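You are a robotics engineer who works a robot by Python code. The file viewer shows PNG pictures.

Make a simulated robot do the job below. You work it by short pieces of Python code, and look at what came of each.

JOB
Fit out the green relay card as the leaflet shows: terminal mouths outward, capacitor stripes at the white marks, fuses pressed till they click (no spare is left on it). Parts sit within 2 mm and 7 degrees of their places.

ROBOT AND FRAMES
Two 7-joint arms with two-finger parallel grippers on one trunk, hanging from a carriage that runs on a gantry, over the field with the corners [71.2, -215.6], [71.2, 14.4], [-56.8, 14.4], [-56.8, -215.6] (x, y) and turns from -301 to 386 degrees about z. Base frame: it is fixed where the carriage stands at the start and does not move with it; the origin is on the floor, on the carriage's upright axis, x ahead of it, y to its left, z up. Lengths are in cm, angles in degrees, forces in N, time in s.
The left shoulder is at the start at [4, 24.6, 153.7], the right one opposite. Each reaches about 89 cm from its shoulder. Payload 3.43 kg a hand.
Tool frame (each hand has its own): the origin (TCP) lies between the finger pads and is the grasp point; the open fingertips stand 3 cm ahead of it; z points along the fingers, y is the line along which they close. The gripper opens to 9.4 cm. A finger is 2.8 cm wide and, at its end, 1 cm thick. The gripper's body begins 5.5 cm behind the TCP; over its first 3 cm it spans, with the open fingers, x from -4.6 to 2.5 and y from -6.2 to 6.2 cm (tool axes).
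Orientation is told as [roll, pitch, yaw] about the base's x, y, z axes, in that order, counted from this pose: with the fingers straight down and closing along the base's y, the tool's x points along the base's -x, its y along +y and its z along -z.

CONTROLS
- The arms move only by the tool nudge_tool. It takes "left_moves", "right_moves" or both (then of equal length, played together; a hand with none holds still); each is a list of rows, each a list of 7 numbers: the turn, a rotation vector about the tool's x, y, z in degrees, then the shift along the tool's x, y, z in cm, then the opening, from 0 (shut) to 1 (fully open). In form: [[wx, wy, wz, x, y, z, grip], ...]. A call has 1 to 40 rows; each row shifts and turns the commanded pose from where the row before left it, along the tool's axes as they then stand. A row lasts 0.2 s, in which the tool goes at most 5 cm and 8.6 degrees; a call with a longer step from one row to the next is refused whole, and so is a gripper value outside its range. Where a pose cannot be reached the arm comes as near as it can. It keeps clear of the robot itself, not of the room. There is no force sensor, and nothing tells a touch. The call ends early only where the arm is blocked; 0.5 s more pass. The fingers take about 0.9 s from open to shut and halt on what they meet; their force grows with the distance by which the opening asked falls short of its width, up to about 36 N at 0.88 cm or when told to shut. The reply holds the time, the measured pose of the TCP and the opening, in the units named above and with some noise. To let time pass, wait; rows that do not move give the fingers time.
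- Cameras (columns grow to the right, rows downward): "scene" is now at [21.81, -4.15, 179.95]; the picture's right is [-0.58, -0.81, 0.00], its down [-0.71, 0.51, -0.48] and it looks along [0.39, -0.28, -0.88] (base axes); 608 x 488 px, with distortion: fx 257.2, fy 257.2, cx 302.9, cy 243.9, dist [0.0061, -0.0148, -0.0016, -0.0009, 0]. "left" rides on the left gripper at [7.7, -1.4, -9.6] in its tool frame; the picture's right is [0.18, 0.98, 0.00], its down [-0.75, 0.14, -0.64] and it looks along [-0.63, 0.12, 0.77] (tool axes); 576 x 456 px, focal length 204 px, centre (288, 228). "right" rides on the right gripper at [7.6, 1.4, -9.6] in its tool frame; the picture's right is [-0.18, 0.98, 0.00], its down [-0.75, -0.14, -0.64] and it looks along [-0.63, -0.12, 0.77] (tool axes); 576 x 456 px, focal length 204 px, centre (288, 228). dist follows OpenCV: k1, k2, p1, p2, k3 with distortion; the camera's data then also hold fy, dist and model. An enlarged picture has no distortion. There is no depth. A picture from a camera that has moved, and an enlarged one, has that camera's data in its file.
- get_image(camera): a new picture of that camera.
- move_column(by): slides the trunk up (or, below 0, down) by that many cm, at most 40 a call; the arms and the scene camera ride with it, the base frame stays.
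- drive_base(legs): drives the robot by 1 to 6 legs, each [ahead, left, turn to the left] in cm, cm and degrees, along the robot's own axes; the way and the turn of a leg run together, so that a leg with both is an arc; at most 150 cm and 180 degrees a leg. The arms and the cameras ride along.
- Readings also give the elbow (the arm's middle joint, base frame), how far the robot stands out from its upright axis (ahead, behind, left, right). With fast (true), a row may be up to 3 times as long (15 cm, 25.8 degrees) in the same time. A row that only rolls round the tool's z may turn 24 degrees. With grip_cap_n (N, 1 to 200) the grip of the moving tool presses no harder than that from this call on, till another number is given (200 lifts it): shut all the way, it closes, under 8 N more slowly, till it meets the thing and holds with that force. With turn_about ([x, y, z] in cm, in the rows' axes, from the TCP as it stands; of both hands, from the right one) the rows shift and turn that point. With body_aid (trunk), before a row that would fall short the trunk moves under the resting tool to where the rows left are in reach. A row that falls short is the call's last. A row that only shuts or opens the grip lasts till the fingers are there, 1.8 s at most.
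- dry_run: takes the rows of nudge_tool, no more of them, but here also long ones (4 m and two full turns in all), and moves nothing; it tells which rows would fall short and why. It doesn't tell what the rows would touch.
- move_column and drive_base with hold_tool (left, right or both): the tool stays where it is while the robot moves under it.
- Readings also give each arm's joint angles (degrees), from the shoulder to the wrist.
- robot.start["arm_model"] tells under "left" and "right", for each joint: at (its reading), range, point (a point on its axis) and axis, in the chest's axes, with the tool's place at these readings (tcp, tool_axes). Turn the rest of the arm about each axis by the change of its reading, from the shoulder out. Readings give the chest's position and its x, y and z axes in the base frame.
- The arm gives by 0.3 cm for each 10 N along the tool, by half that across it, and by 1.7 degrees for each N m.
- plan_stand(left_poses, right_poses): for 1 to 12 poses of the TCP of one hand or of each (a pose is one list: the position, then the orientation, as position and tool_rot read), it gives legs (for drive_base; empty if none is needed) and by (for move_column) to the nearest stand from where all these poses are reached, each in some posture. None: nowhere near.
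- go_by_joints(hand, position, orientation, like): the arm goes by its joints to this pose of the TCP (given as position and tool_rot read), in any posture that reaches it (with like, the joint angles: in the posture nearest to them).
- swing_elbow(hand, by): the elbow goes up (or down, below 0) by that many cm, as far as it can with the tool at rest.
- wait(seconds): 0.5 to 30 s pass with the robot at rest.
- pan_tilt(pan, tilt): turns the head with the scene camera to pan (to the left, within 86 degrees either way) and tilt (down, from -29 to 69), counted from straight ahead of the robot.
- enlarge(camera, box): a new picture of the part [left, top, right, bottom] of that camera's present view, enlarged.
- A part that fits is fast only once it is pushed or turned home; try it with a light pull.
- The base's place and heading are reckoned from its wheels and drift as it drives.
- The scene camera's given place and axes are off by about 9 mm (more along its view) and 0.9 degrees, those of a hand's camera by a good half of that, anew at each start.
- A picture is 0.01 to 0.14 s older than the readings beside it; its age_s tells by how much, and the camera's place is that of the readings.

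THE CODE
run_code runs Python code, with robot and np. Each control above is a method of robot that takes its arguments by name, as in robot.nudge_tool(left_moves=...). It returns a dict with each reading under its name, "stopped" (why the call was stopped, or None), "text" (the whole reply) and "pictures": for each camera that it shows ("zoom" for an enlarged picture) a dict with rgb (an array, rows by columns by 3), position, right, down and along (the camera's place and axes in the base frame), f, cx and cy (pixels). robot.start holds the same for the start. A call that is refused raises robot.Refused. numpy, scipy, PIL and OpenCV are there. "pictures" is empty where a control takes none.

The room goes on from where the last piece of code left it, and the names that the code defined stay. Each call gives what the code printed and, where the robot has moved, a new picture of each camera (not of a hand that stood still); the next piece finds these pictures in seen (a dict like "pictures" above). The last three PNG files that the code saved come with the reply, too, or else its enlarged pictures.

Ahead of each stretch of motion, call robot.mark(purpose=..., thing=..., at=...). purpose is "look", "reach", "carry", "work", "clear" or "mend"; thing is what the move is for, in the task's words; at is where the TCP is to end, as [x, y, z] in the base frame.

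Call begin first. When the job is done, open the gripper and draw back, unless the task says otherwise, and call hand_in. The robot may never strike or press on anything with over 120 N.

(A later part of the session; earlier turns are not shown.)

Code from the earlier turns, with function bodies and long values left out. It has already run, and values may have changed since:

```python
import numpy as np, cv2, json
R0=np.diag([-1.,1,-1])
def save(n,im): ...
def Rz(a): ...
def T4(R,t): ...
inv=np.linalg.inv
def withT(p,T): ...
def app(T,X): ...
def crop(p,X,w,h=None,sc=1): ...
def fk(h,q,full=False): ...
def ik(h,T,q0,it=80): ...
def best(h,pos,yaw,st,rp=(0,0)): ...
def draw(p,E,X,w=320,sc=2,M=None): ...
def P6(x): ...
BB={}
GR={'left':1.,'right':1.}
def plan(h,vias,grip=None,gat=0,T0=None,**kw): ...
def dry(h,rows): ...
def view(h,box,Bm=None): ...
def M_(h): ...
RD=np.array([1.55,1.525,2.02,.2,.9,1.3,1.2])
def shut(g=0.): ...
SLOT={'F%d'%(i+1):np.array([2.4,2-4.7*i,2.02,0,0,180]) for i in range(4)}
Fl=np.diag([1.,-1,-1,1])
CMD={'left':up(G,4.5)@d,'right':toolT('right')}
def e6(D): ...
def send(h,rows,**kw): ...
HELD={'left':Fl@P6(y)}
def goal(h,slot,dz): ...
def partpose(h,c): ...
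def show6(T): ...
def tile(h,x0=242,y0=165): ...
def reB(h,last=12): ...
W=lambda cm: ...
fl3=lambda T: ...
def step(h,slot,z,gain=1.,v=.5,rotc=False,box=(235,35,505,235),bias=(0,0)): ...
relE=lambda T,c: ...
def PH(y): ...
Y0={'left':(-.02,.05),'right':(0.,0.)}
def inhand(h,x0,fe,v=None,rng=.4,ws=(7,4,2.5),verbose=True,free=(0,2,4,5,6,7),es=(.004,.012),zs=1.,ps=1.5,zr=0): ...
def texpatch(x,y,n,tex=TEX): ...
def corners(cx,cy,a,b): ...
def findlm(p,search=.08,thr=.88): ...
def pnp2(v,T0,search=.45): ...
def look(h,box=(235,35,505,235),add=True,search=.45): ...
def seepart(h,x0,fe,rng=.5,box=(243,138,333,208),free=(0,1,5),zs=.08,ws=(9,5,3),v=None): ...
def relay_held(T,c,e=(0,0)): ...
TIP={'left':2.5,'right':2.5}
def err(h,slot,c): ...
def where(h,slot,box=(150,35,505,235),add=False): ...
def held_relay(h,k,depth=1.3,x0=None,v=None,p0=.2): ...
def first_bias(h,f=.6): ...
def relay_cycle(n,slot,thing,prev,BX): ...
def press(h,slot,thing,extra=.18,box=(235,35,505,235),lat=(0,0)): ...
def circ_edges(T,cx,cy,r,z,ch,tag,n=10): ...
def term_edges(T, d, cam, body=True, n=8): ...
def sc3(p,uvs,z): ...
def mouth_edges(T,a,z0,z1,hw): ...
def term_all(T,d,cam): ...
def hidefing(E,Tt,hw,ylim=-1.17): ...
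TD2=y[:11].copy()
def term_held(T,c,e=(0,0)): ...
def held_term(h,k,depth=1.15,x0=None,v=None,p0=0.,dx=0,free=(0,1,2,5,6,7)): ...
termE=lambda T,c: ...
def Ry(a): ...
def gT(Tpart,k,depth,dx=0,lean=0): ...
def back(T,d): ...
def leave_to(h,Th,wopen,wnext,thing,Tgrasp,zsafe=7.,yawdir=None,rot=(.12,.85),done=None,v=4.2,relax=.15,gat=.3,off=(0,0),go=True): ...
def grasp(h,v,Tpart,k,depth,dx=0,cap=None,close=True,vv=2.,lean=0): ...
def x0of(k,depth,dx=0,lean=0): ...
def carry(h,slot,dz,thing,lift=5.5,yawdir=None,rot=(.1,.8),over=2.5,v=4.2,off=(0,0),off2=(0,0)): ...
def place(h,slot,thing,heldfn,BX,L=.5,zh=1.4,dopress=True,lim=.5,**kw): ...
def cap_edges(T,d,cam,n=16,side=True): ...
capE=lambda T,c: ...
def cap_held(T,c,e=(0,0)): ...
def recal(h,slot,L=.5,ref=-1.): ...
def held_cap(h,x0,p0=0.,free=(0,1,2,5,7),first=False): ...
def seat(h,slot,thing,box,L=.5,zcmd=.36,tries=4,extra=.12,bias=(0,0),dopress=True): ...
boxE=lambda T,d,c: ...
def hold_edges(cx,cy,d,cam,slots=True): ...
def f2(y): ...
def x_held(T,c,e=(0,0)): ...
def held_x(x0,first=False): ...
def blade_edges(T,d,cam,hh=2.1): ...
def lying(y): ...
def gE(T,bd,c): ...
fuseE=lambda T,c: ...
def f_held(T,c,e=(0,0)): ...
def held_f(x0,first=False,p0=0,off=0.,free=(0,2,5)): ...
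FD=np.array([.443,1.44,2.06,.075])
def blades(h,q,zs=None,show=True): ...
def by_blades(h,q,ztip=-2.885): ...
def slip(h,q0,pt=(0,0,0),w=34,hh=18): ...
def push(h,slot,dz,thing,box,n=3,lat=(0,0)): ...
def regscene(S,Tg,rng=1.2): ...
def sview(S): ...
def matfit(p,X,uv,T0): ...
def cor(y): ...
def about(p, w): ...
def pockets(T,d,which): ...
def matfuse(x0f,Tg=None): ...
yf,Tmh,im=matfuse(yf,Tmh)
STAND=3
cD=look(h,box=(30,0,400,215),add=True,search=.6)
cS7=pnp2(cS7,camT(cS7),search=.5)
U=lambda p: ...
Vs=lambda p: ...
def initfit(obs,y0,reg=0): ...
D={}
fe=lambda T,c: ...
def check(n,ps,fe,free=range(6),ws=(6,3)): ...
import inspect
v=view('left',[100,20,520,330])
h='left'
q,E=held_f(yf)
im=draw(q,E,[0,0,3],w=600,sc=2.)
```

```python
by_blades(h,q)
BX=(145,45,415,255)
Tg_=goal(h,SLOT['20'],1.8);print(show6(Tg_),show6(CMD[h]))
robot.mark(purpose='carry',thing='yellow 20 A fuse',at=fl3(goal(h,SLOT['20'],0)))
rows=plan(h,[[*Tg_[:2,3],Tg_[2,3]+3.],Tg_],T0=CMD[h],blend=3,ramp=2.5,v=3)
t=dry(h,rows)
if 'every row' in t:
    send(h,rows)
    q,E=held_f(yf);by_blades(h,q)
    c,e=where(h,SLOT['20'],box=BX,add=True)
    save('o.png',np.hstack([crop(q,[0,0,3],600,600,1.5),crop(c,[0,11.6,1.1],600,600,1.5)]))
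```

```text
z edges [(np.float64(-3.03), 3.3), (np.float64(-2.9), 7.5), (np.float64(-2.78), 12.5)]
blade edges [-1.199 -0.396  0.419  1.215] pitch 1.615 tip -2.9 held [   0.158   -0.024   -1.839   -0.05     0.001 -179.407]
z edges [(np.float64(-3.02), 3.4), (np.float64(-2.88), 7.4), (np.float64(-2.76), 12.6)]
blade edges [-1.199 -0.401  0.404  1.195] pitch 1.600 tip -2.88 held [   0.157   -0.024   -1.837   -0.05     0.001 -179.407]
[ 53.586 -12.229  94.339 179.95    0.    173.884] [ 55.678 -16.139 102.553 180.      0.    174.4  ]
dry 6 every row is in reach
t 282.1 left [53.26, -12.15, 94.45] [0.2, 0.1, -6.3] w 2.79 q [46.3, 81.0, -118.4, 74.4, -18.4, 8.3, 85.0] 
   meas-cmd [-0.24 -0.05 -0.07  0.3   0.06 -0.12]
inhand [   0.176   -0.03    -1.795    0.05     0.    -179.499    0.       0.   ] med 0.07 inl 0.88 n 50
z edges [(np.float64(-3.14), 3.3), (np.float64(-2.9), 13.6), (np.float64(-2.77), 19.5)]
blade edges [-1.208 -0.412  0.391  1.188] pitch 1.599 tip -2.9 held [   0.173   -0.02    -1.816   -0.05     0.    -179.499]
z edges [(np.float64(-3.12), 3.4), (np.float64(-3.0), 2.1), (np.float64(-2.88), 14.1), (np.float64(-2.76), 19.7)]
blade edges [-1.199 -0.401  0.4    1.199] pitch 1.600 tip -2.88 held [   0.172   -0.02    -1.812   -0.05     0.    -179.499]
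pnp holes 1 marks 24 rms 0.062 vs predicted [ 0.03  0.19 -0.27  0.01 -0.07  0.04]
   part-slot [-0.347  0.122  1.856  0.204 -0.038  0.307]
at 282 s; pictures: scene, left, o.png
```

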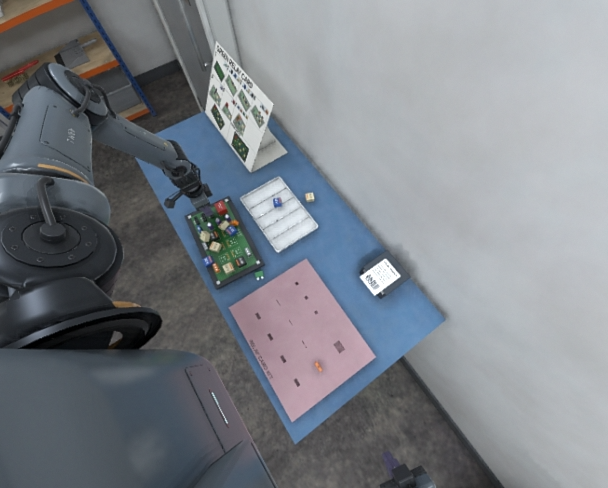

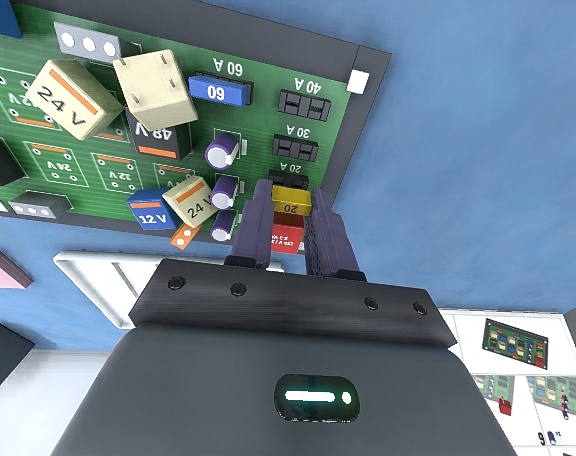

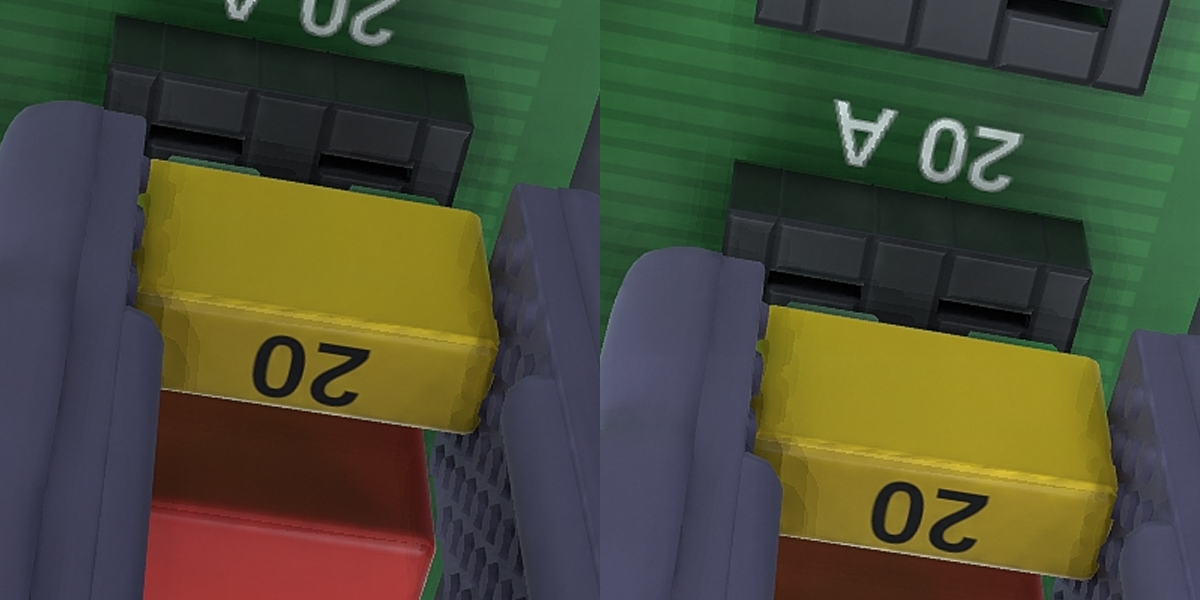

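```python
def holderE(n):
    x,y=SLOT[n][:2];E={}
    for s in(-1,1):
        P=[np.array([x+a*.08,y+s*.8+b*.435,1.1]) for a,b in((-1,-1),(1,-1),(1,1),(-1,1))]
        for i in range(4):E[f'h{s}{i}']=(P[i],P[(i+1)%4],None)
    return E
c0=c
c,e=step(h,SLOT['20'],1.02,gain=.9,box=BX)
save('o.png',np.hstack([draw(c0,holderE('20'),[0,11.6,1.1],w=700,sc=2.5),draw(c,holderE('20'),[0,11.6,1.1],w=700,sc=2.5)]))
```

```text
t 283.0 left [53.61, -12.27, 93.62] [0.2, 0.2, -6.3] w 2.79 q [45.4, 79.4, -118.3, 72.8, -17.7, 8.6, 85.7] 
   meas-cmd [-0.28 -0.    0.08  0.22  0.13  0.01]
pnp holes 1 marks 21 rms 0.062 vs predicted [-0.02 -0.03 -0.08 -0.01 -0.04 -0.13]
   part-slot [-0.019 -0.01   1.046  0.213 -0.042 -0.128]
at 283 s; pictures: scene, left, o.png
```

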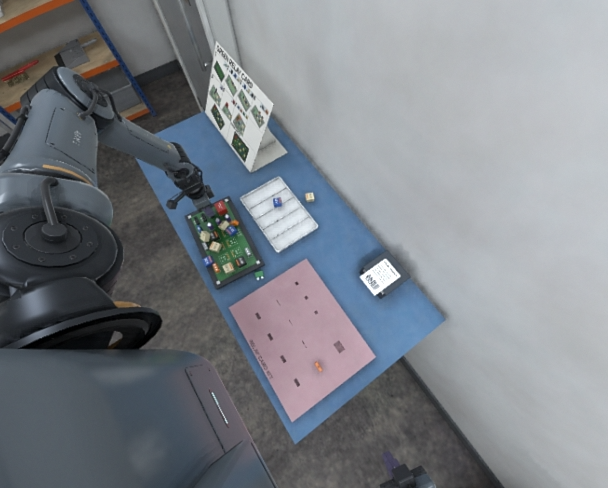

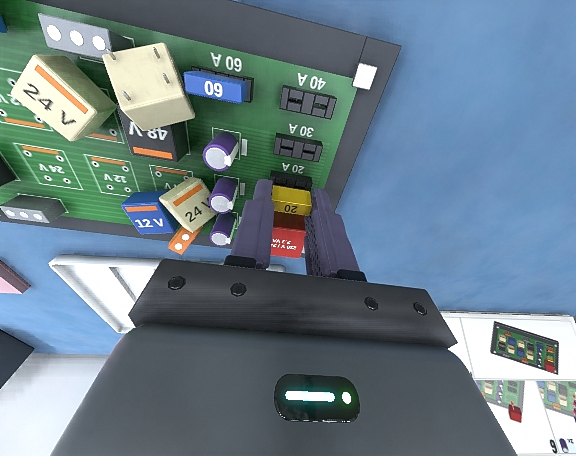

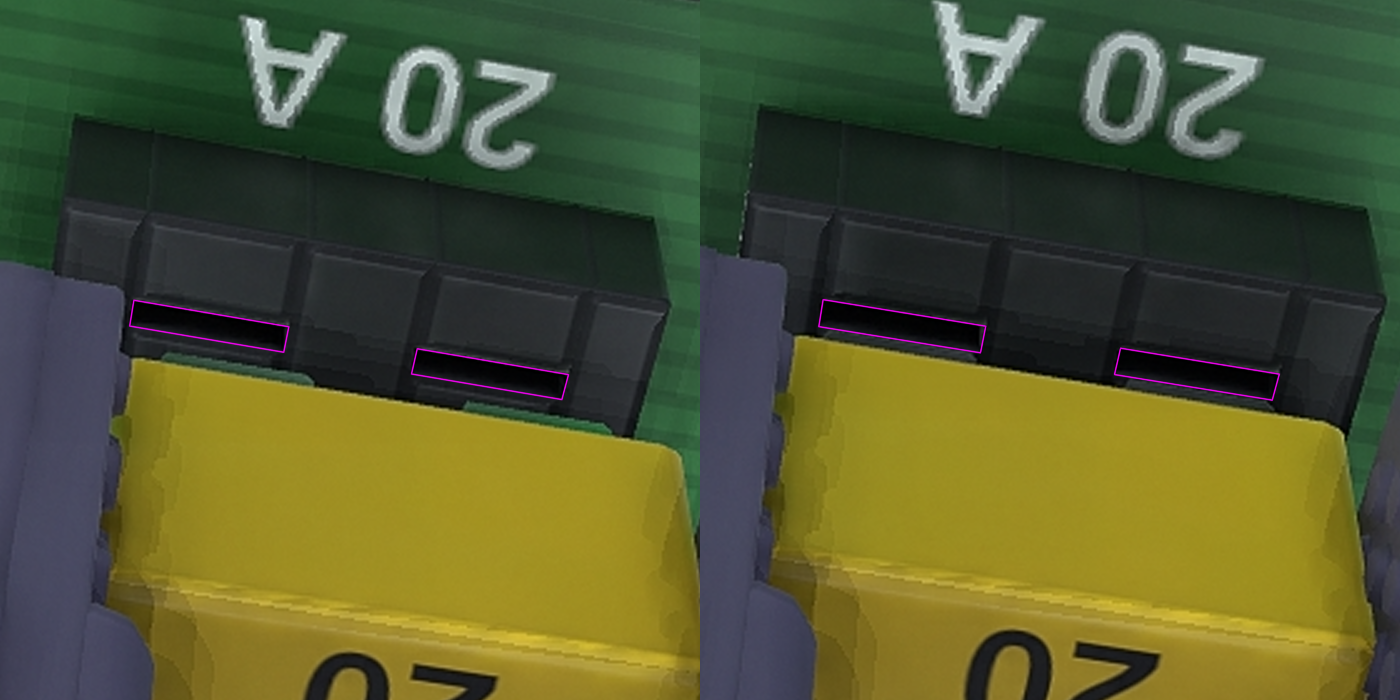

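```python
q0=withT(tile(h),M_(h))
c,e=step(h,SLOT['20'],.6,gain=.9,v=.25,box=BX);slip(h,q0)
save('o.png',draw(c,holderE('20'),[0,11.6,1.1],w=700,sc=2.5))
```

```text
t 283.9 left [53.58, -12.36, 93.08] [0.2, 0.2, -6.3] w 2.79 q [44.9, 78.6, -118.3, 72.1, -17.3, 8.8, 86.1] 
   meas-cmd [-0.16  0.19  0.15  0.34  0.07 -0.15]
pnp holes 1 marks 22 rms 0.062 vs predicted [-0.09  0.09 -0.06 -0.03 -0.03  0.05]
   part-slot [-0.013 -0.025  0.653  0.211  0.103 -0.137]
slip px (right, down) -0.0 -0.0 ncc 1.00  ~ cm up -0.000
at 284 s; pictures: scene, left, o.png
```

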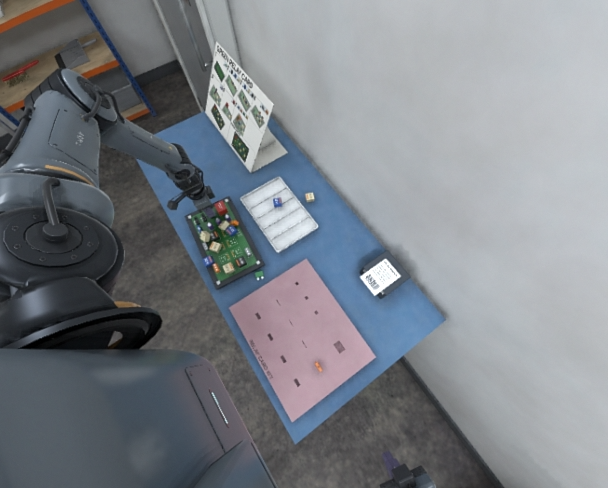

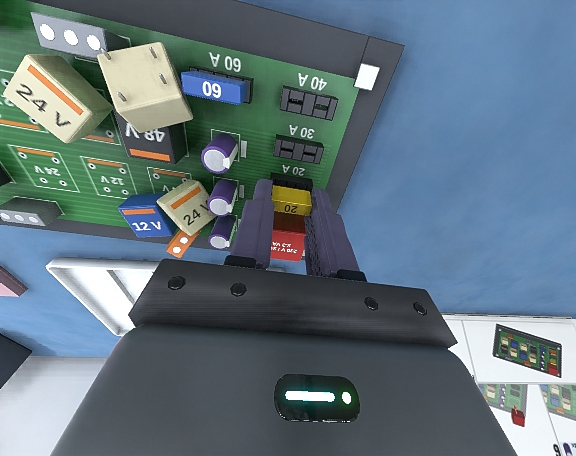

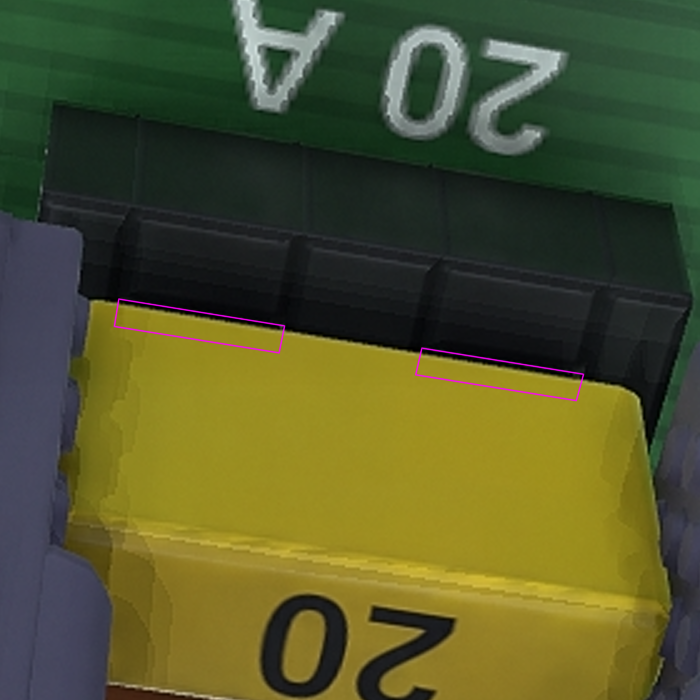

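```python
c,e=push(h,SLOT['20'],-1.0,'yellow 20 A fuse',BX,n=3)
if e[2]<.5: c,e=push(h,SLOT['20'],-.55,'yellow 20 A fuse',BX,n=2)
save('o.png',crop(c,[0,11.6,1.1],700,600,2.))
```

```text
t 285.0 left [53.61, -12.27, 92.55] [0.1, 0.3, -6.2] w 2.79 q [43.7, 77.3, -118.3, 70.4, -16.3, 9.7, 86.7] 
   meas-cmd [ 0.04  0.1   0.03  0.3   0.05 -0.54]
pnp holes 1 marks 21 rms 0.068 vs predicted [ 0.01  0.04 -0.04  0.1  -0.04  0.05]
   part-slot [-0.017  0.041  0.016 -0.029  0.112 -0.069]
slip px (right, down) -0.05 0.0 ncc 1.00  ~ cm up 0.000
t 285.6 left [53.61, -12.25, 92.54] [-0.1, 0.2, -6.1] w 2.79 q [46.3, 76.7, -122.3, 70.1, -15.1, 10.3, 88.0] 
   meas-cmd [ 0.22  0.13 -0.1   0.2   0.18 -1.02]
pnp holes 1 marks 21 rms 0.067 vs predicted [-0.02 -0.05  0.02  0.03 -0.1  -0.07]
   part-slot [-0.017  0.045  0.001 -0.233  0.109 -0.038]
slip px (right, down) 0.01 0.06 ncc 1.00  ~ cm up 0.001
at 286 s; pictures: scene, left, o.png
```

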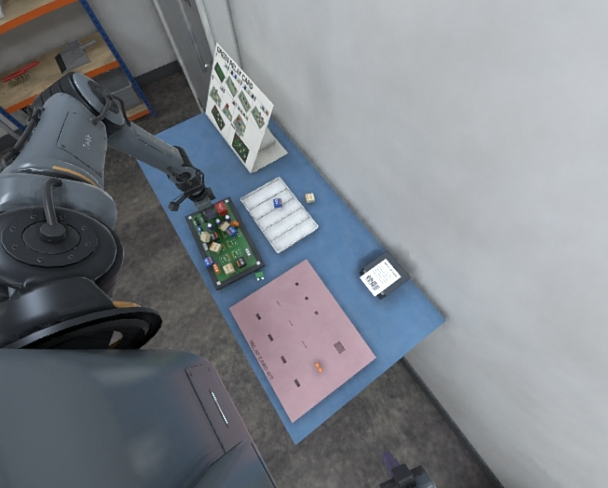

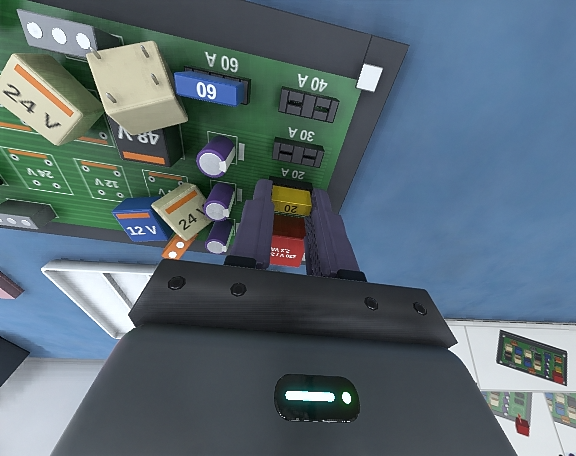

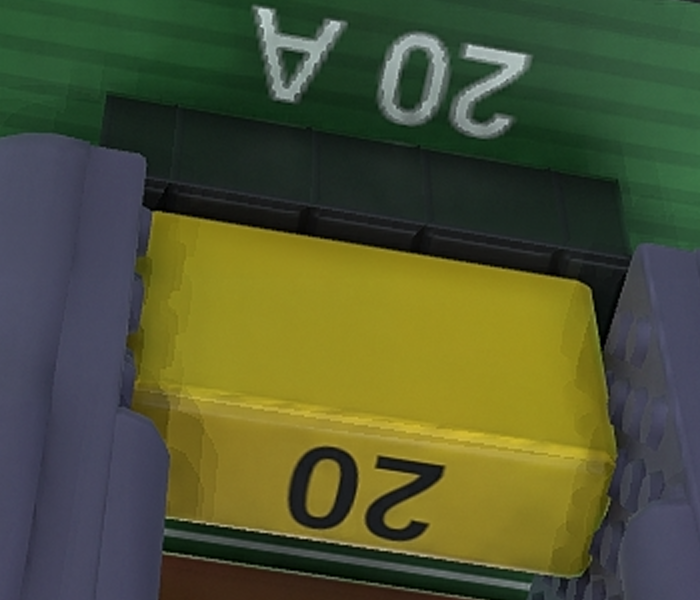

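```python
c,e=push(h,SLOT['20'],1.1,'yellow 20 A fuse (light pull)',BX,n=3)
reB(h,last=5)
save('o.png',crop(c,[0,11.6,1.1],700,600,2.))
```

```text
t 286.5 left [53.6, -12.28, 92.56] [0.3, 0.1, -6.2] w 2.79 q [46.5, 77.1, -122.0, 70.6, -15.3, 9.5, 87.6] 
   meas-cmd [-0.31  0.06  0.11  0.14  0.05  0.06]
pnp holes 0 marks 22 rms 0.071 vs predicted [ 0.   -0.06 -0.15  0.15 -0.14 -0.09]
   part-slot [-0.017  0.045  0.015  0.17   0.035 -0.126]
slip px (right, down) 0.18 0.14 ncc 1.00  ~ cm up 0.003
B [ -5.688  52.305 -23.753  87.542]
at 287 s; pictures: scene, o.png
```

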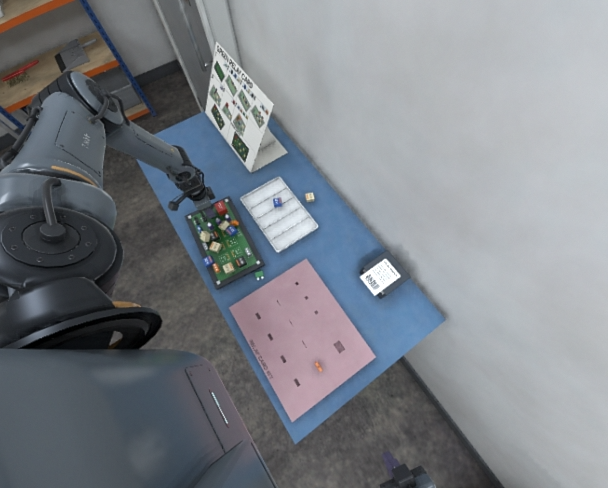

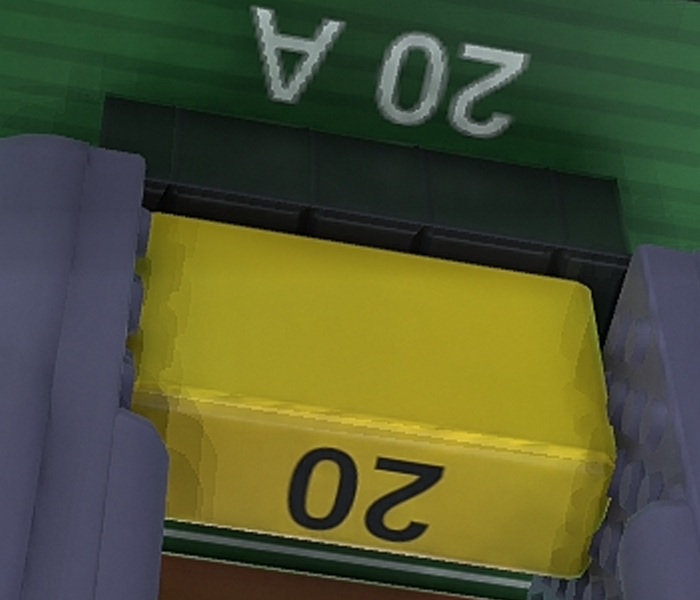

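```python
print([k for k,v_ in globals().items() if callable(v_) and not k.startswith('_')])
for j in robot.start['arm_model']['left']['joints'] if 'joints' in robot.start['arm_model']['left'] else [robot.start['arm_model']['left']]: print(j)
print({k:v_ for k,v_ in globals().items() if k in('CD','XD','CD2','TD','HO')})
```

```text
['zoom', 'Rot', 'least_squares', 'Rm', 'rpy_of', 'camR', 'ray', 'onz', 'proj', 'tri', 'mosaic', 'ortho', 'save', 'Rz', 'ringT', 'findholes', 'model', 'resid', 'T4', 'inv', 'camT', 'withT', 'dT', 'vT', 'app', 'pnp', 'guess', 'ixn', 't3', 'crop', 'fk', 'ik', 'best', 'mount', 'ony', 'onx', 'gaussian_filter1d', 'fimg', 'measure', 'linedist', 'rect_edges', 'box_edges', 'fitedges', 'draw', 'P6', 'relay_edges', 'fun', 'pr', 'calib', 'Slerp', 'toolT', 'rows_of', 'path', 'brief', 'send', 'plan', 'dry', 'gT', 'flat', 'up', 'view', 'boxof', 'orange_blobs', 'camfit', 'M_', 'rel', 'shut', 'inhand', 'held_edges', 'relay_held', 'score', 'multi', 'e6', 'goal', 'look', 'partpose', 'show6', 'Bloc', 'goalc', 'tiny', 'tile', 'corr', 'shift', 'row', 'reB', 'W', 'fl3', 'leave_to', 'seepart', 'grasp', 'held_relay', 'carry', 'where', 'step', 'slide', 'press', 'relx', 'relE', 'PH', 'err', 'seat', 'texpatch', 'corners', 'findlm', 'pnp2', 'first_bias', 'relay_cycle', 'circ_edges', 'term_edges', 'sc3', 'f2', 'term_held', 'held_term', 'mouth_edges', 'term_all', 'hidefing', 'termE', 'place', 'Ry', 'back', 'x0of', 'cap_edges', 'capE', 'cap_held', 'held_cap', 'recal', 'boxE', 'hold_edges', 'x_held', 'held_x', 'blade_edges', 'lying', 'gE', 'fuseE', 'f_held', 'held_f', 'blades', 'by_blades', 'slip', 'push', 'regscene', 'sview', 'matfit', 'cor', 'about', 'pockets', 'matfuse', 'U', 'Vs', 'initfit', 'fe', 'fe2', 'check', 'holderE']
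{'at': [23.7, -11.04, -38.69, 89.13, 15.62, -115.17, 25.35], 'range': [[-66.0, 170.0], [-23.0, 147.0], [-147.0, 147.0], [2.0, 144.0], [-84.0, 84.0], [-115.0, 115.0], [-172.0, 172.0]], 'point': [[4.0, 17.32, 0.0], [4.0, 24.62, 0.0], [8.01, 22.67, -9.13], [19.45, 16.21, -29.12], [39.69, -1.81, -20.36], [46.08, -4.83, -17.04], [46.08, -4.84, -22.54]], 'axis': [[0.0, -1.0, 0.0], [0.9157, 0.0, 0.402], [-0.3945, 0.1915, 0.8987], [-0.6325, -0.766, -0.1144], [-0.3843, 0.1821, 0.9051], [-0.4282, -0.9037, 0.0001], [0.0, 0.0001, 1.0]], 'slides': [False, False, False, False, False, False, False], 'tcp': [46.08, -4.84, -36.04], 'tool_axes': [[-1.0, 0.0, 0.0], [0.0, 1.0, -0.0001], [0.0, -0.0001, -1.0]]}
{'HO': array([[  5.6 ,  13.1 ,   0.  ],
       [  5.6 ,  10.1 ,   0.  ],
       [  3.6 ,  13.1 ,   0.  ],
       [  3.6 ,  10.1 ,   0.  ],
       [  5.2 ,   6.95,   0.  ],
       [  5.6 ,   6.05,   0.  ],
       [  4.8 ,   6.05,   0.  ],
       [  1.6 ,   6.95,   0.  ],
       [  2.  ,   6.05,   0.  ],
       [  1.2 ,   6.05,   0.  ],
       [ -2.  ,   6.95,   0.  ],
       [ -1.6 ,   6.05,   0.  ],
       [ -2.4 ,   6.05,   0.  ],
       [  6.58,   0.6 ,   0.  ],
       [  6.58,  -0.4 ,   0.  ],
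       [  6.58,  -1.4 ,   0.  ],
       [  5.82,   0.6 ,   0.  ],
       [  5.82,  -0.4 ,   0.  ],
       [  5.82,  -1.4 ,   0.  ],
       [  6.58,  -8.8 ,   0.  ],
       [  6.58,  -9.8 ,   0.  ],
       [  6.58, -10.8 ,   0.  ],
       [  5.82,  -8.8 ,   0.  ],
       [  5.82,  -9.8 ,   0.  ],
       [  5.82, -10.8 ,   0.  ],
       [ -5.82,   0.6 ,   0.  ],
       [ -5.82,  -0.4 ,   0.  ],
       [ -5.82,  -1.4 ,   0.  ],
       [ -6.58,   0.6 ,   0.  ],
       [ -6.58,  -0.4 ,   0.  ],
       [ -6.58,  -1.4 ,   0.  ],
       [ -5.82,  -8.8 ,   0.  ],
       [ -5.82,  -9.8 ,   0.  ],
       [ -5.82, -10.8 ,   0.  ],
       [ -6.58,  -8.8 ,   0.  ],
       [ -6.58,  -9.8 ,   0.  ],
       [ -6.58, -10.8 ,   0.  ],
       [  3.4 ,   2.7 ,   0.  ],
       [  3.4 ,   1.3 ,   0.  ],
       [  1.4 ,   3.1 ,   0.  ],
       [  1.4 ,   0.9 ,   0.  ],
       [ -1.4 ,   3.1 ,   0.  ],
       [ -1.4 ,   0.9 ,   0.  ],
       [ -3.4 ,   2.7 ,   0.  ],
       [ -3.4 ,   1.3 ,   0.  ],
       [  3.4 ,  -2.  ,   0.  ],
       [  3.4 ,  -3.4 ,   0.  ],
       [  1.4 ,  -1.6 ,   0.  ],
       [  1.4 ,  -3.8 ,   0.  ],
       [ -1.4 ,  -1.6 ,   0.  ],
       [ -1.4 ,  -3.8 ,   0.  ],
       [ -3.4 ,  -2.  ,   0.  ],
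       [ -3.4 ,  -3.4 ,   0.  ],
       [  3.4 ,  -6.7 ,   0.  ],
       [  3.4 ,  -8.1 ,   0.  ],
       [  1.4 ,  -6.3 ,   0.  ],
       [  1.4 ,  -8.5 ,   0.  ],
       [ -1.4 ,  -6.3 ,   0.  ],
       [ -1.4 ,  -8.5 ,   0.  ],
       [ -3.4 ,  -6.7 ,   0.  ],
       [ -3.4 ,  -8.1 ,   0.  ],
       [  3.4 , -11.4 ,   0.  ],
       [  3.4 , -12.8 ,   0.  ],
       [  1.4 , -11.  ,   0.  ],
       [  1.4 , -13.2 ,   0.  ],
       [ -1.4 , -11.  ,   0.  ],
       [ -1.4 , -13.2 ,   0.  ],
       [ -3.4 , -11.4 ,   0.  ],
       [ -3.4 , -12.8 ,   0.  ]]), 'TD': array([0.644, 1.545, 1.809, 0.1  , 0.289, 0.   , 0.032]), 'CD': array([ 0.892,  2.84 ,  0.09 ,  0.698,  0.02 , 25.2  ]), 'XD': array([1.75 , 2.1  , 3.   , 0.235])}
at 287 s; pictures: none, as the robot has not moved
```

```python
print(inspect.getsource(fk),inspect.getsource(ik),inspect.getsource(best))
def bx(T,lo,hi): lo,hi=np.array(lo,float),np.array(hi,float);return (T@T4(np.eye(3),(lo+hi)/2),(hi-lo)/2)
def bpts(b,st=.25):
    T,hs=b;g=[np.linspace(-a,a,max(2,min(25,int(2*a/st)+1))) for a in hs];P=np.stack(np.meshgrid(*g,indexing='ij'),-1).reshape(-1,3)
    return app(T,P[(np.abs(np.abs(P)-hs)<1e-9).any(1)])
def sd(b,P):
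    T,hs=b;q=np.abs(app(inv(T),P))-hs;return np.linalg.norm(np.maximum(q,0),axis=1)+np.minimum(q.max(1),0)
def bdist(a,b):
    if np.linalg.norm(a[0][:3,3]-b[0][:3,3])-np.linalg.norm(a[1])-np.linalg.norm(b[1])>2: return 9.
    return min(sd(a,bpts(b)).min(),sd(b,bpts(a)).min())
def handB(T,w):
    o={}
    for s,n in((1,'+'),(-1,'-')):
        f=lambda a,b:sorted([s*a,s*b])
        y=f(w/2,w/2+1.0);o['tip'+n]=bx(T,[-1.4,y[0],.3],[1.4,y[1],3.0])
        y=f(w/2,w/2+1.6);o['fin'+n]=bx(T,[-1.45,y[0],-5.5],[1.45,y[1],.3])
    o['body']=bx(T,[-4.6,-6.2,-8.5],[2.6,6.2,-5.5]);o['motor']=bx(T,[-5.2,-6.2,-16],[4.5,6.2,-8.5]);o['cam']=bx(T,[4.5,-4.5,-14],[10.8,2.,-8.0])
    return o
def partB(n,T):
    if n[0] in'RFN':return bx(T,[-1.55,-1.525,-2.02],[1.55,1.525,0])
    if n=='T1':return bx(T,[-1.75,-2.1,-3],[1.75,2.1,0])
    if n[0]=='T':return bx(T,[-.644,-1.545,-1.81],[.644,1.545,0])
    if n[0]=='C':return bx(T,[-.85,-.85,-2.8],[.85,.85,0])
    return bx(T,[-.45,-1.45,-2.1],[.45,1.45,0])
ON={n:P6(SLOT[n]) for n in['F4','N4','N1','TFR','TNR','C1','C2','C3','T1','60','20']};ON.update({n:P6(x) for n,x in D.items()})
def world(skip=()):
    o={n:partB(n,T) for n,T in ON.items() if n not in skip}
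    for n in('20','30','40','60'):o['h'+n]=bx(T4(np.eye(3),[*SLOT[n][:2],0]),[-.6,-1.7,0],[.6,1.7,1.1])
    return o
def clear(T,w,skip=(),top=4,extra=None,z0=0):
    H=handB(T,w);H.update(extra or {});Wd=world(skip);r=[(round(bdist(a,b),2),i,j) for i,a in H.items() for j,b in Wd.items()]
    r+=[(round(bpts(a)[:,2].min()-z0,2),i,'floor') for i,a in H.items()]
    return [(float(a),b,c) for a,b,c in sorted(r)[:top]]
for n in D:
    print(n,'touches',[(round(float(bdist(partB(n,ON[n]),b)),2),j) for j,b in world([n]).items() if bdist(partB(n,ON[n]),b)<.6],'low z %.2f'%bpts(partB(n,ON[n]))[:,2].min())
for n in['Ra','Rd','Re','Rc','Rb']:
    for k in(0,90):
        for dx in(-.5,0,.5): print(n,k,dx,clear(gT(ON[n],k,1.3,dx),3.7,skip=[n],top=3))
```

```text
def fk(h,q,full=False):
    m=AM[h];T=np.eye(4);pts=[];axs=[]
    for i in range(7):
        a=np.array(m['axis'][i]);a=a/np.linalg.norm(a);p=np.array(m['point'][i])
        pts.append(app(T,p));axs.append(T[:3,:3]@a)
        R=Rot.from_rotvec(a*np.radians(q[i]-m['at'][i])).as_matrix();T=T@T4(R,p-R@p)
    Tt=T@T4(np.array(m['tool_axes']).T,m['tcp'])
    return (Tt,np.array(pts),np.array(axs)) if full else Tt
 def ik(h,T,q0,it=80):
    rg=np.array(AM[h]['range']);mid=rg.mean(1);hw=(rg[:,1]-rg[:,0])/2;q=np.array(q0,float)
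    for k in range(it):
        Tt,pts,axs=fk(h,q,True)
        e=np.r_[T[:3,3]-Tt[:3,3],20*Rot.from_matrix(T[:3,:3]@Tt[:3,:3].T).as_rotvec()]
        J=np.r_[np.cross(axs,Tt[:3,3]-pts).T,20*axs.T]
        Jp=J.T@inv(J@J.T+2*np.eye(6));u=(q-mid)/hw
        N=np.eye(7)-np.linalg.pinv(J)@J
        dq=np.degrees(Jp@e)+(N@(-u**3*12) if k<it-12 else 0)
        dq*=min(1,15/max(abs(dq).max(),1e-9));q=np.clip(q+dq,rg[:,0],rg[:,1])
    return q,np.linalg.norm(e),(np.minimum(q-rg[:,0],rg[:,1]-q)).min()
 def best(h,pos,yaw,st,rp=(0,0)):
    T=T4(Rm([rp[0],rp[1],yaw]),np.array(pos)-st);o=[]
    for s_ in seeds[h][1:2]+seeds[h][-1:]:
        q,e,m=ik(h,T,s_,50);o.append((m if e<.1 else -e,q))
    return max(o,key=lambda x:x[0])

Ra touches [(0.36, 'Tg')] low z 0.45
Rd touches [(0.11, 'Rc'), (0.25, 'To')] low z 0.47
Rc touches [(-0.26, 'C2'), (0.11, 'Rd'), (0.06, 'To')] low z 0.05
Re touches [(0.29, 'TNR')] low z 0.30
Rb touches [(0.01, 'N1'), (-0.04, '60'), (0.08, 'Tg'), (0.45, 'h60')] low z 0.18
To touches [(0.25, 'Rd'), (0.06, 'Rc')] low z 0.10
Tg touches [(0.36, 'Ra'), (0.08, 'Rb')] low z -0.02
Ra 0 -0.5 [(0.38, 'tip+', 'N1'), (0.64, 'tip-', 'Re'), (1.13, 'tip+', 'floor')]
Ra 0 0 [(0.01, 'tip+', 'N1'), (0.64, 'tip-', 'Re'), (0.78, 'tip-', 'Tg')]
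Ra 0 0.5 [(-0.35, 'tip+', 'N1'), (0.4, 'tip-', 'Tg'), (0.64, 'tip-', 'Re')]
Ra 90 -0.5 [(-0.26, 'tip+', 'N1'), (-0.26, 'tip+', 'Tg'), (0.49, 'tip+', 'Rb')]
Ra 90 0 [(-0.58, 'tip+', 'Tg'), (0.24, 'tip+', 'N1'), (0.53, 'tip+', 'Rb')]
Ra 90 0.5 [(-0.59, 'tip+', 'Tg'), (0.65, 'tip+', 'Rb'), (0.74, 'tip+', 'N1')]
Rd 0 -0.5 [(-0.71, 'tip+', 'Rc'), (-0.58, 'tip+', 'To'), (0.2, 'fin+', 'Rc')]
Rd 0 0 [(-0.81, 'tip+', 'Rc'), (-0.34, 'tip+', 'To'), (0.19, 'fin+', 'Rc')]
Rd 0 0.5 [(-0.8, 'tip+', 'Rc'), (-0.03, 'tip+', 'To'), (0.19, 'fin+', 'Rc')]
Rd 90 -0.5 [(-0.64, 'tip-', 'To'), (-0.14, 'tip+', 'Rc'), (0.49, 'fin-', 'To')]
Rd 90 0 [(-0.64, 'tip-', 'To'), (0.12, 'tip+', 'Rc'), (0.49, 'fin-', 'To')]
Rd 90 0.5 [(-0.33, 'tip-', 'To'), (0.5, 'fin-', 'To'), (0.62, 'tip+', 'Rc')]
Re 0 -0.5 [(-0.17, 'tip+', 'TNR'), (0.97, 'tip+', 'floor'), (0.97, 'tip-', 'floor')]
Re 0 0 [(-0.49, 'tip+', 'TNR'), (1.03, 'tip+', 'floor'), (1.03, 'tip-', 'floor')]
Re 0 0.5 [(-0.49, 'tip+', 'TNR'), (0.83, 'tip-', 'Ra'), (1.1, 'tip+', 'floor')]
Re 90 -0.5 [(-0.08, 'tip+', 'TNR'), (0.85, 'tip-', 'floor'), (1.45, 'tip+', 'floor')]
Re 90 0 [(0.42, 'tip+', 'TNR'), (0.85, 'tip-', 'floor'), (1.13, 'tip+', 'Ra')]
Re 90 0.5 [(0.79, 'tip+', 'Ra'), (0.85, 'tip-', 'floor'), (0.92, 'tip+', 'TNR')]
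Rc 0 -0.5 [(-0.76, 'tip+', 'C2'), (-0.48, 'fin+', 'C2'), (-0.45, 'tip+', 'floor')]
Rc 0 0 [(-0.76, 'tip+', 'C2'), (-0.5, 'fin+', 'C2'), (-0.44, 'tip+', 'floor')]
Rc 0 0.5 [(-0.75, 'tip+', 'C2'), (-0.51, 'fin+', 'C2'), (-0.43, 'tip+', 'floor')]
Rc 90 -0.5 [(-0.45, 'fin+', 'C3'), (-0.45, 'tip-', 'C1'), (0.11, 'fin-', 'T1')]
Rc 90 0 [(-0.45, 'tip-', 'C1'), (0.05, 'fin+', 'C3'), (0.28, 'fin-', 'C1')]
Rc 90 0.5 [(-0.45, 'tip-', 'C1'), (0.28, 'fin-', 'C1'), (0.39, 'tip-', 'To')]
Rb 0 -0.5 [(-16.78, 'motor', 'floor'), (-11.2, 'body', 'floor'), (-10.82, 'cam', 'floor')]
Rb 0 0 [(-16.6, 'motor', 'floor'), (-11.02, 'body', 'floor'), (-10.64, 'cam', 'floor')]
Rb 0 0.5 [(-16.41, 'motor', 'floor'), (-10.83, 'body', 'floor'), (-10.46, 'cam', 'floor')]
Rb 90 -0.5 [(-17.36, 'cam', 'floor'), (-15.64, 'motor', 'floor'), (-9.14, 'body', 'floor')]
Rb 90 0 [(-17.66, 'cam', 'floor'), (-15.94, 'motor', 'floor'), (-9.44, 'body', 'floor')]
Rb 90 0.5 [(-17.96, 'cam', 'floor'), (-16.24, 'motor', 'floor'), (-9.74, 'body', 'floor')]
at 287 s; pictures: none, as the robot has not moved
```

```python
def gC(Tp,k,ctr,lean,reach,dx=0):
    # hand leaned about the closing axis; fingertip centre lies 'reach' beyond the point ctr below the top, dx aside
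    return Tp@T4(Rz(k)@np.diag([1.,-1,-1]),[0,0,-ctr])@T4(Ry(-lean),[0,0,0])@T4(np.eye(3),[dx,0,reach-3])
def overlap(T,n,Tp=None):
    b=partB(n,ON[n] if Tp is None else Tp);X,Z=np.meshgrid(np.arange(-1.35,1.4,.1),np.arange(.05,3,.1));P=app(T,np.c_[X.ravel(),0*X.ravel(),Z.ravel()])
    m=sd(b,P)<0;return round(m.sum()*.01,2),np.c_[X.ravel(),Z.ravel()][m].mean(0).round(1) if m.any() else None
_pb=partB
def capB(T): return [bx(T@T4(Rz(a),[0,0,0]),[-.86,-.24,-2.84],[.86,.24,0]) for a in range(0,180,30)]
def world(skip=()):
    o={}
    for n,T in ON.items():
        if n in skip:continue
        if n[0]=='C':
            for i,b in enumerate(capB(T)):o[n+'_'+str(i)]=b
        else:o[n]=partB(n,T)
    for n in('20','30','40','60'):o['h'+n]=bx(T4(np.eye(3),[*SLOT[n][:2],0]),[-.6,-1.7,0],[.6,1.7,1.1])
    return o
def clear(T,w,skip=(),top=3,extra=None,z0=0):
    H=handB(T,w);H.update(extra or {});Wd=world(skip);r={}
    for i,a in H.items():
        pa=bpts(a);r[i,'floor']=pa[:,2].min()-z0
        for j,b in Wd.items():
            if sd(a,b[0][None,:3,3])[0]-np.linalg.norm(b[1])>1.5:continue
            r[i,j[:2] if j[0]=='C' else j]=min(sd(a,bpts(b)).min(),sd(b,pa).min(),r.get((i,j[:2] if j[0]=='C' else j),9))
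    return [(round(float(a),2),*k) for k,a in sorted(r.items(),key=lambda x:x[1])[:top]]
print('Rc-C2',min(bdist(partB('Rc',ON['Rc']),b) for b in capB(ON['C2'])))
for dx in(.8,1.,1.2):
  for w in(3.5,3.7): T=gT(ON['Rd'],90,1.2,dx);print('Rd',dx,w,clear(T,w,['Rd']),overlap(T,'Rd'))
for sk in(['Rd'],['Rd','To']):
  print(sk)
  for lean in(0,15,30,47,60):
    o=[]
    for dx in np.arange(-1.5,2.1,.5):
        for reach in(-.6,-.3,0,.3):
            T=gC(ON['Rc'],90,1.,lean,reach,dx);a=overlap(T,'Rc')
            if a[0]>1.1:o.append((clear(T,3.6,sk+['Rc'],top=2),dx,reach,a))
    o.sort(key=lambda x:-x[0][0][0]);print('Rc',lean,o[0]);print('     ',o[1])
```

```text
Rc-C2 -0.0650409164869662
Rd 0.8 3.5 [(-0.06, 'tip-', 'To'), (0.66, 'fin-', 'To'), (0.92, 'tip+', 'Rc')] (np.float64(2.52), array([-0.3,  2.4]))
Rd 0.8 3.7 [(-0.13, 'tip-', 'To'), (0.66, 'fin-', 'To'), (0.92, 'tip+', 'Rc')] (np.float64(2.52), array([-0.3,  2.4]))
Rd 1.0 3.5 [(0.07, 'tip-', 'To'), (0.76, 'fin-', 'To'), (1.12, 'tip+', 'Rc')] (np.float64(2.28), array([-0.4,  2.4]))
Rd 1.0 3.7 [(-0.0, 'tip-', 'To'), (0.76, 'fin-', 'To'), (1.12, 'tip+', 'Rc')] (np.float64(2.28), array([-0.4,  2.4]))
Rd 1.2 3.5 [(0.21, 'tip-', 'To'), (0.9, 'fin-', 'To'), (1.29, 'tip-', 'floor')] (np.float64(2.04), array([-0.5,  2.4]))
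Rd 1.2 3.7 [(0.13, 'tip-', 'To'), (0.9, 'fin-', 'To'), (1.29, 'tip-', 'floor')] (np.float64(2.04), array([-0.5,  2.4]))
['Rd']
Rc 0 ([(0.01, 'tip-', 'C1'), (0.44, 'tip-', 'To')], np.float64(2.0), 0.3, (np.float64(1.17), array([-0.9,  2.3])))
      ([(-0.22, 'tip-', 'C1'), (0.69, 'tip-', 'To')], np.float64(1.5), 0, (np.float64(1.4), array([-0.7,  2.5])))
Rc 15 ([(0.17, 'tip-', 'To'), (0.23, 'tip-', 'C1')], np.float64(2.0), 0.3, (np.float64(1.33), array([-1. ,  2.3])))
      ([(-0.07, 'tip-', 'C1'), (0.18, 'tip-', 'To')], np.float64(1.5), 0.3, (np.float64(2.05), array([-0.7,  2.3])))
Rc 30 ([(-0.01, 'tip-', 'C1'), (0.02, 'tip-', 'To')], np.float64(1.5), -0.3, (np.float64(1.32), array([-0.8,  2.5])))
      ([(-0.15, 'tip-', 'C1'), (0.44, 'tip-', 'To')], np.float64(1.0), -0.6, (np.float64(1.14), array([-0.5,  2.6])))
Rc 47 ([(-0.24, 'tip-', 'C1'), (0.0, 'tip-', 'To')], np.float64(0.5), -0.6, (np.float64(1.44), array([-0.1,  2.6])))
      ([(-0.24, 'tip-', 'C1'), (-0.24, 'tip-', 'To')], np.float64(0.5), -0.3, (np.float64(2.22), array([-0.1,  2.5])))
Rc 60 ([(-0.22, 'tip-', 'C1'), (0.31, 'tip-', 'To')], np.float64(-0.5), -0.6, (np.float64(1.36), array([0.6, 2.5])))
      ([(-0.22, 'tip-', 'C1'), (-0.05, 'tip-', 'To')], np.float64(0.0), -0.6, (np.float64(1.61), array([0.3, 2.6])))
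['Rd', 'To']
Rc 0 ([(0.01, 'tip-', 'C1'), (1.05, 'fin-', 'C1')], np.float64(2.0), 0.3, (np.float64(1.17), array([-0.9,  2.3])))
      ([(-0.22, 'tip-', 'C1'), (0.91, 'tip+', 'N1')], np.float64(1.5), 0, (np.float64(1.4), array([-0.7,  2.5])))
Rc 15 ([(0.23, 'tip-', 'C1'), (1.26, 'tip+', 'N1')], np.float64(2.0), 0.3, (np.float64(1.33), array([-1. ,  2.3])))
      ([(-0.07, 'tip-', 'C1'), (0.98, 'tip+', 'N1')], np.float64(1.5), 0.3, (np.float64(2.05), array([-0.7,  2.3])))
Rc 30 ([(0.45, 'tip-', 'C1'), (1.27, 'tip+', 'N1')], np.float64(2.0), 0, (np.float64(1.11), array([-1. ,  2.4])))
      ([(0.44, 'tip-', 'C1'), (1.27, 'tip+', 'N1')], np.float64(2.0), 0.3, (np.float64(1.45), array([-1. ,  2.3])))
Rc 47 ([(0.68, 'tip-', 'C1'), (1.27, 'tip+', 'N1')], np.float64(2.0), 0.3, (np.float64(1.25), array([-1. ,  2.2])))
      ([(0.25, 'tip-', 'C1'), (1.06, 'tip+', 'N1')], np.float64(1.5), -0.3, (np.float64(1.47), array([-0.8,  2.5])))
Rc 60 ([(0.63, 'tip-', 'C1'), (0.8, 'tip-', 'floor')], np.float64(2.0), 0.3, (np.float64(1.12), array([-1. ,  2.2])))
      ([(0.31, 'tip-', 'C1'), (1.09, 'tip+', 'N1')], np.float64(1.5), -0.3, (np.float64(1.41), array([-0.8,  2.5])))
at 287 s; pictures: none, as the robot has not moved
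```

```python
_mark=robot.mark if '_mark' not in globals() else _mark
print(clear(gT(ON['Ra'],0,1.3,-.55),3.8,['Ra']))
B=BB[h,STAND];G=B@gT(ON['Ra'],0,1.3,-.55)
Y0[h]=(-.013,.05);TIP[h]=2.5
MEND=[False]
def leave_to(h,Th,wopen,wnext,thing,Tgrasp,zsafe=7.,yawdir=None,rot=(.12,.85),done=None,v=4.2,relax=.15,gat=.3,off=(0,0),purpose='mend',off0=(0,0)):
    z=BB[h,STAND][2,3]+zsafe+3;T0=CMD[h]@T4(np.eye(3),[0,0,-relax if wopen is not None else 0]);g0=GR[h]
    if wopen is not None:GR[h]=W(wopen)
    rows=plan(h,[[*(T0[:2,3]+off0),max(z,T0[2,3]+1)],[*(Th[:2,3]+off),max(z,Th[2,3]+2)],Th],T0=T0,grip=W(wnext),gat=gat,rot=rot,yawdir=yawdir,blend=2.5,v=v,ramp=2);GR[h]=g0
    t=robot.dry_run(**{h+'_moves':rows[:40]})['text']
    if 'every row' not in t: print(t);return None
    if wopen is not None:
        robot.mark(purpose='clear',thing=done or 'placed part',at=[*fl3(CMD[h])[:2],round(z,1)])
        send(h,[[0,0,0,0,0,-relax,GR[h]]]+shut(W(wopen)))
    robot.mark(purpose=purpose,thing=thing,at=fl3(Tgrasp))
    return send(h,rows)
r=leave_to(h,back(G,3.),3.7,3.8,'24 V relay knocked out by the mat',G,zsafe=6.5,done='yellow 20 A fuse',relax=-.1)
if r:
    c=look(h,box=(115,75,475,265))
    y,v,E=seepart(h,D['Ra'],relE,rng=.2,v=c)
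    save('o.png',draw(v,E,y[:3],w=800,sc=1.2))
```

```text
[(0.38, 'tip+', 'N1'), (0.59, 'tip-', 'Re'), (1.13, 'tip+', 'floor')]
t 287.8 left [53.7, -12.28, 92.53] [0.3, 0.1, -6.2] w 3.71 q [46.3, 76.8, -122.0, 70.4, -15.3, 9.5, 87.8] 
   meas-cmd [-0.34 -0.03  0.17  0.13 -0.06 -0.02]
t 290.2 left [48.82, -26.39, 94.62] [-1.3, 0.9, -52.8] w 3.77 q [46.2, 84.2, -121.4, 100.6, -17.0, -14.0, 44.1] 
   meas-cmd [ 0.14  0.07 -0.28  0.03 -0.31  0.04]
pnp holes 7 marks 14 rms 0.093 vs predicted [ 0.04 -0.11  0.07  0.19 -0.1  -0.11]
seen [ -3.425  -2.48    2.516   1.184  -0.715 132.494] off [ 0.01  0.01  0.    0.    0.   -0.1 ] med 0.58 inl 0.55 n 125
at 290 s; pictures: scene, left, o.png
```

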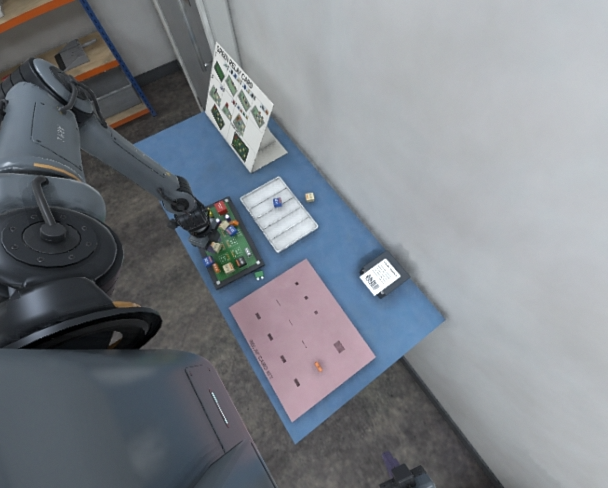

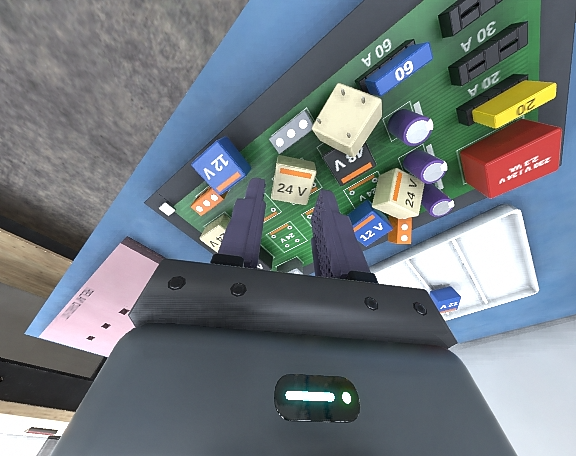

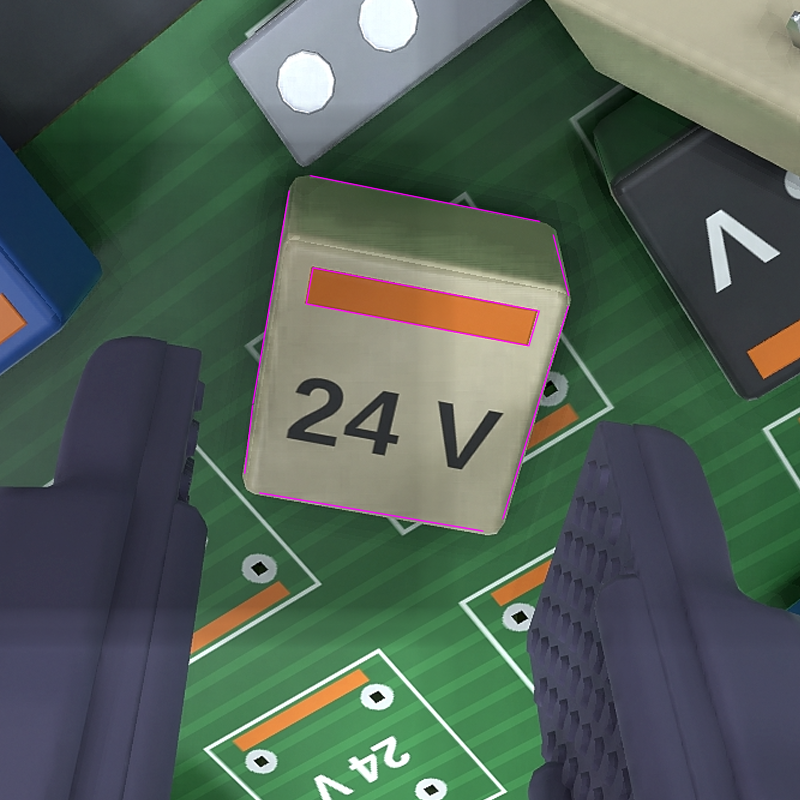

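```python
y,v,E=seepart(h,[-3.43,-2.48,2.52,0,0,132.5],relE,rng=.1,v=c)
r=grasp(h,v,P6(y),0,1.3,dx=-.55)
q,E=held_relay(h,0,x0=x0of(0,1.3,-.55),p0=.1)
c=look(h,box=(115,75,475,265),add=False);print(show6(partpose(h,c)))
save('o.png',draw(q,E,[0,0,3],w=600,sc=1.5))
```

```text
seen [ -3.44   -2.496   2.52    0.      0.    132.344] off [-0.01 -0.02  0.    0.    0.   -0.16] med 0.70 inl 0.58 n 124
t 292.1 left [48.79, -26.54, 91.7] [0.5, -0.1, -53.3] w 3.0 q [42.2, 79.1, -122.3, 95.5, -10.2, -13.8, 44.5] 
   meas-cmd [-0.32 -0.01 -0.11  0.01 -0.31 -0.  ]
inhand [ 0.579 -0.013 -1.628  0.05   0.203  0.212  0.     0.014] med 0.07 inl 1.00 n 88
pnp holes 6 marks 8 rms 0.088 vs predicted [ 0.03 -0.07 -0.02  0.21 -0.1  -0.11]
[ -3.502  -2.486   2.582  -0.377   0.3   132.48 ]
at 292 s; pictures: scene, left, o.png
```

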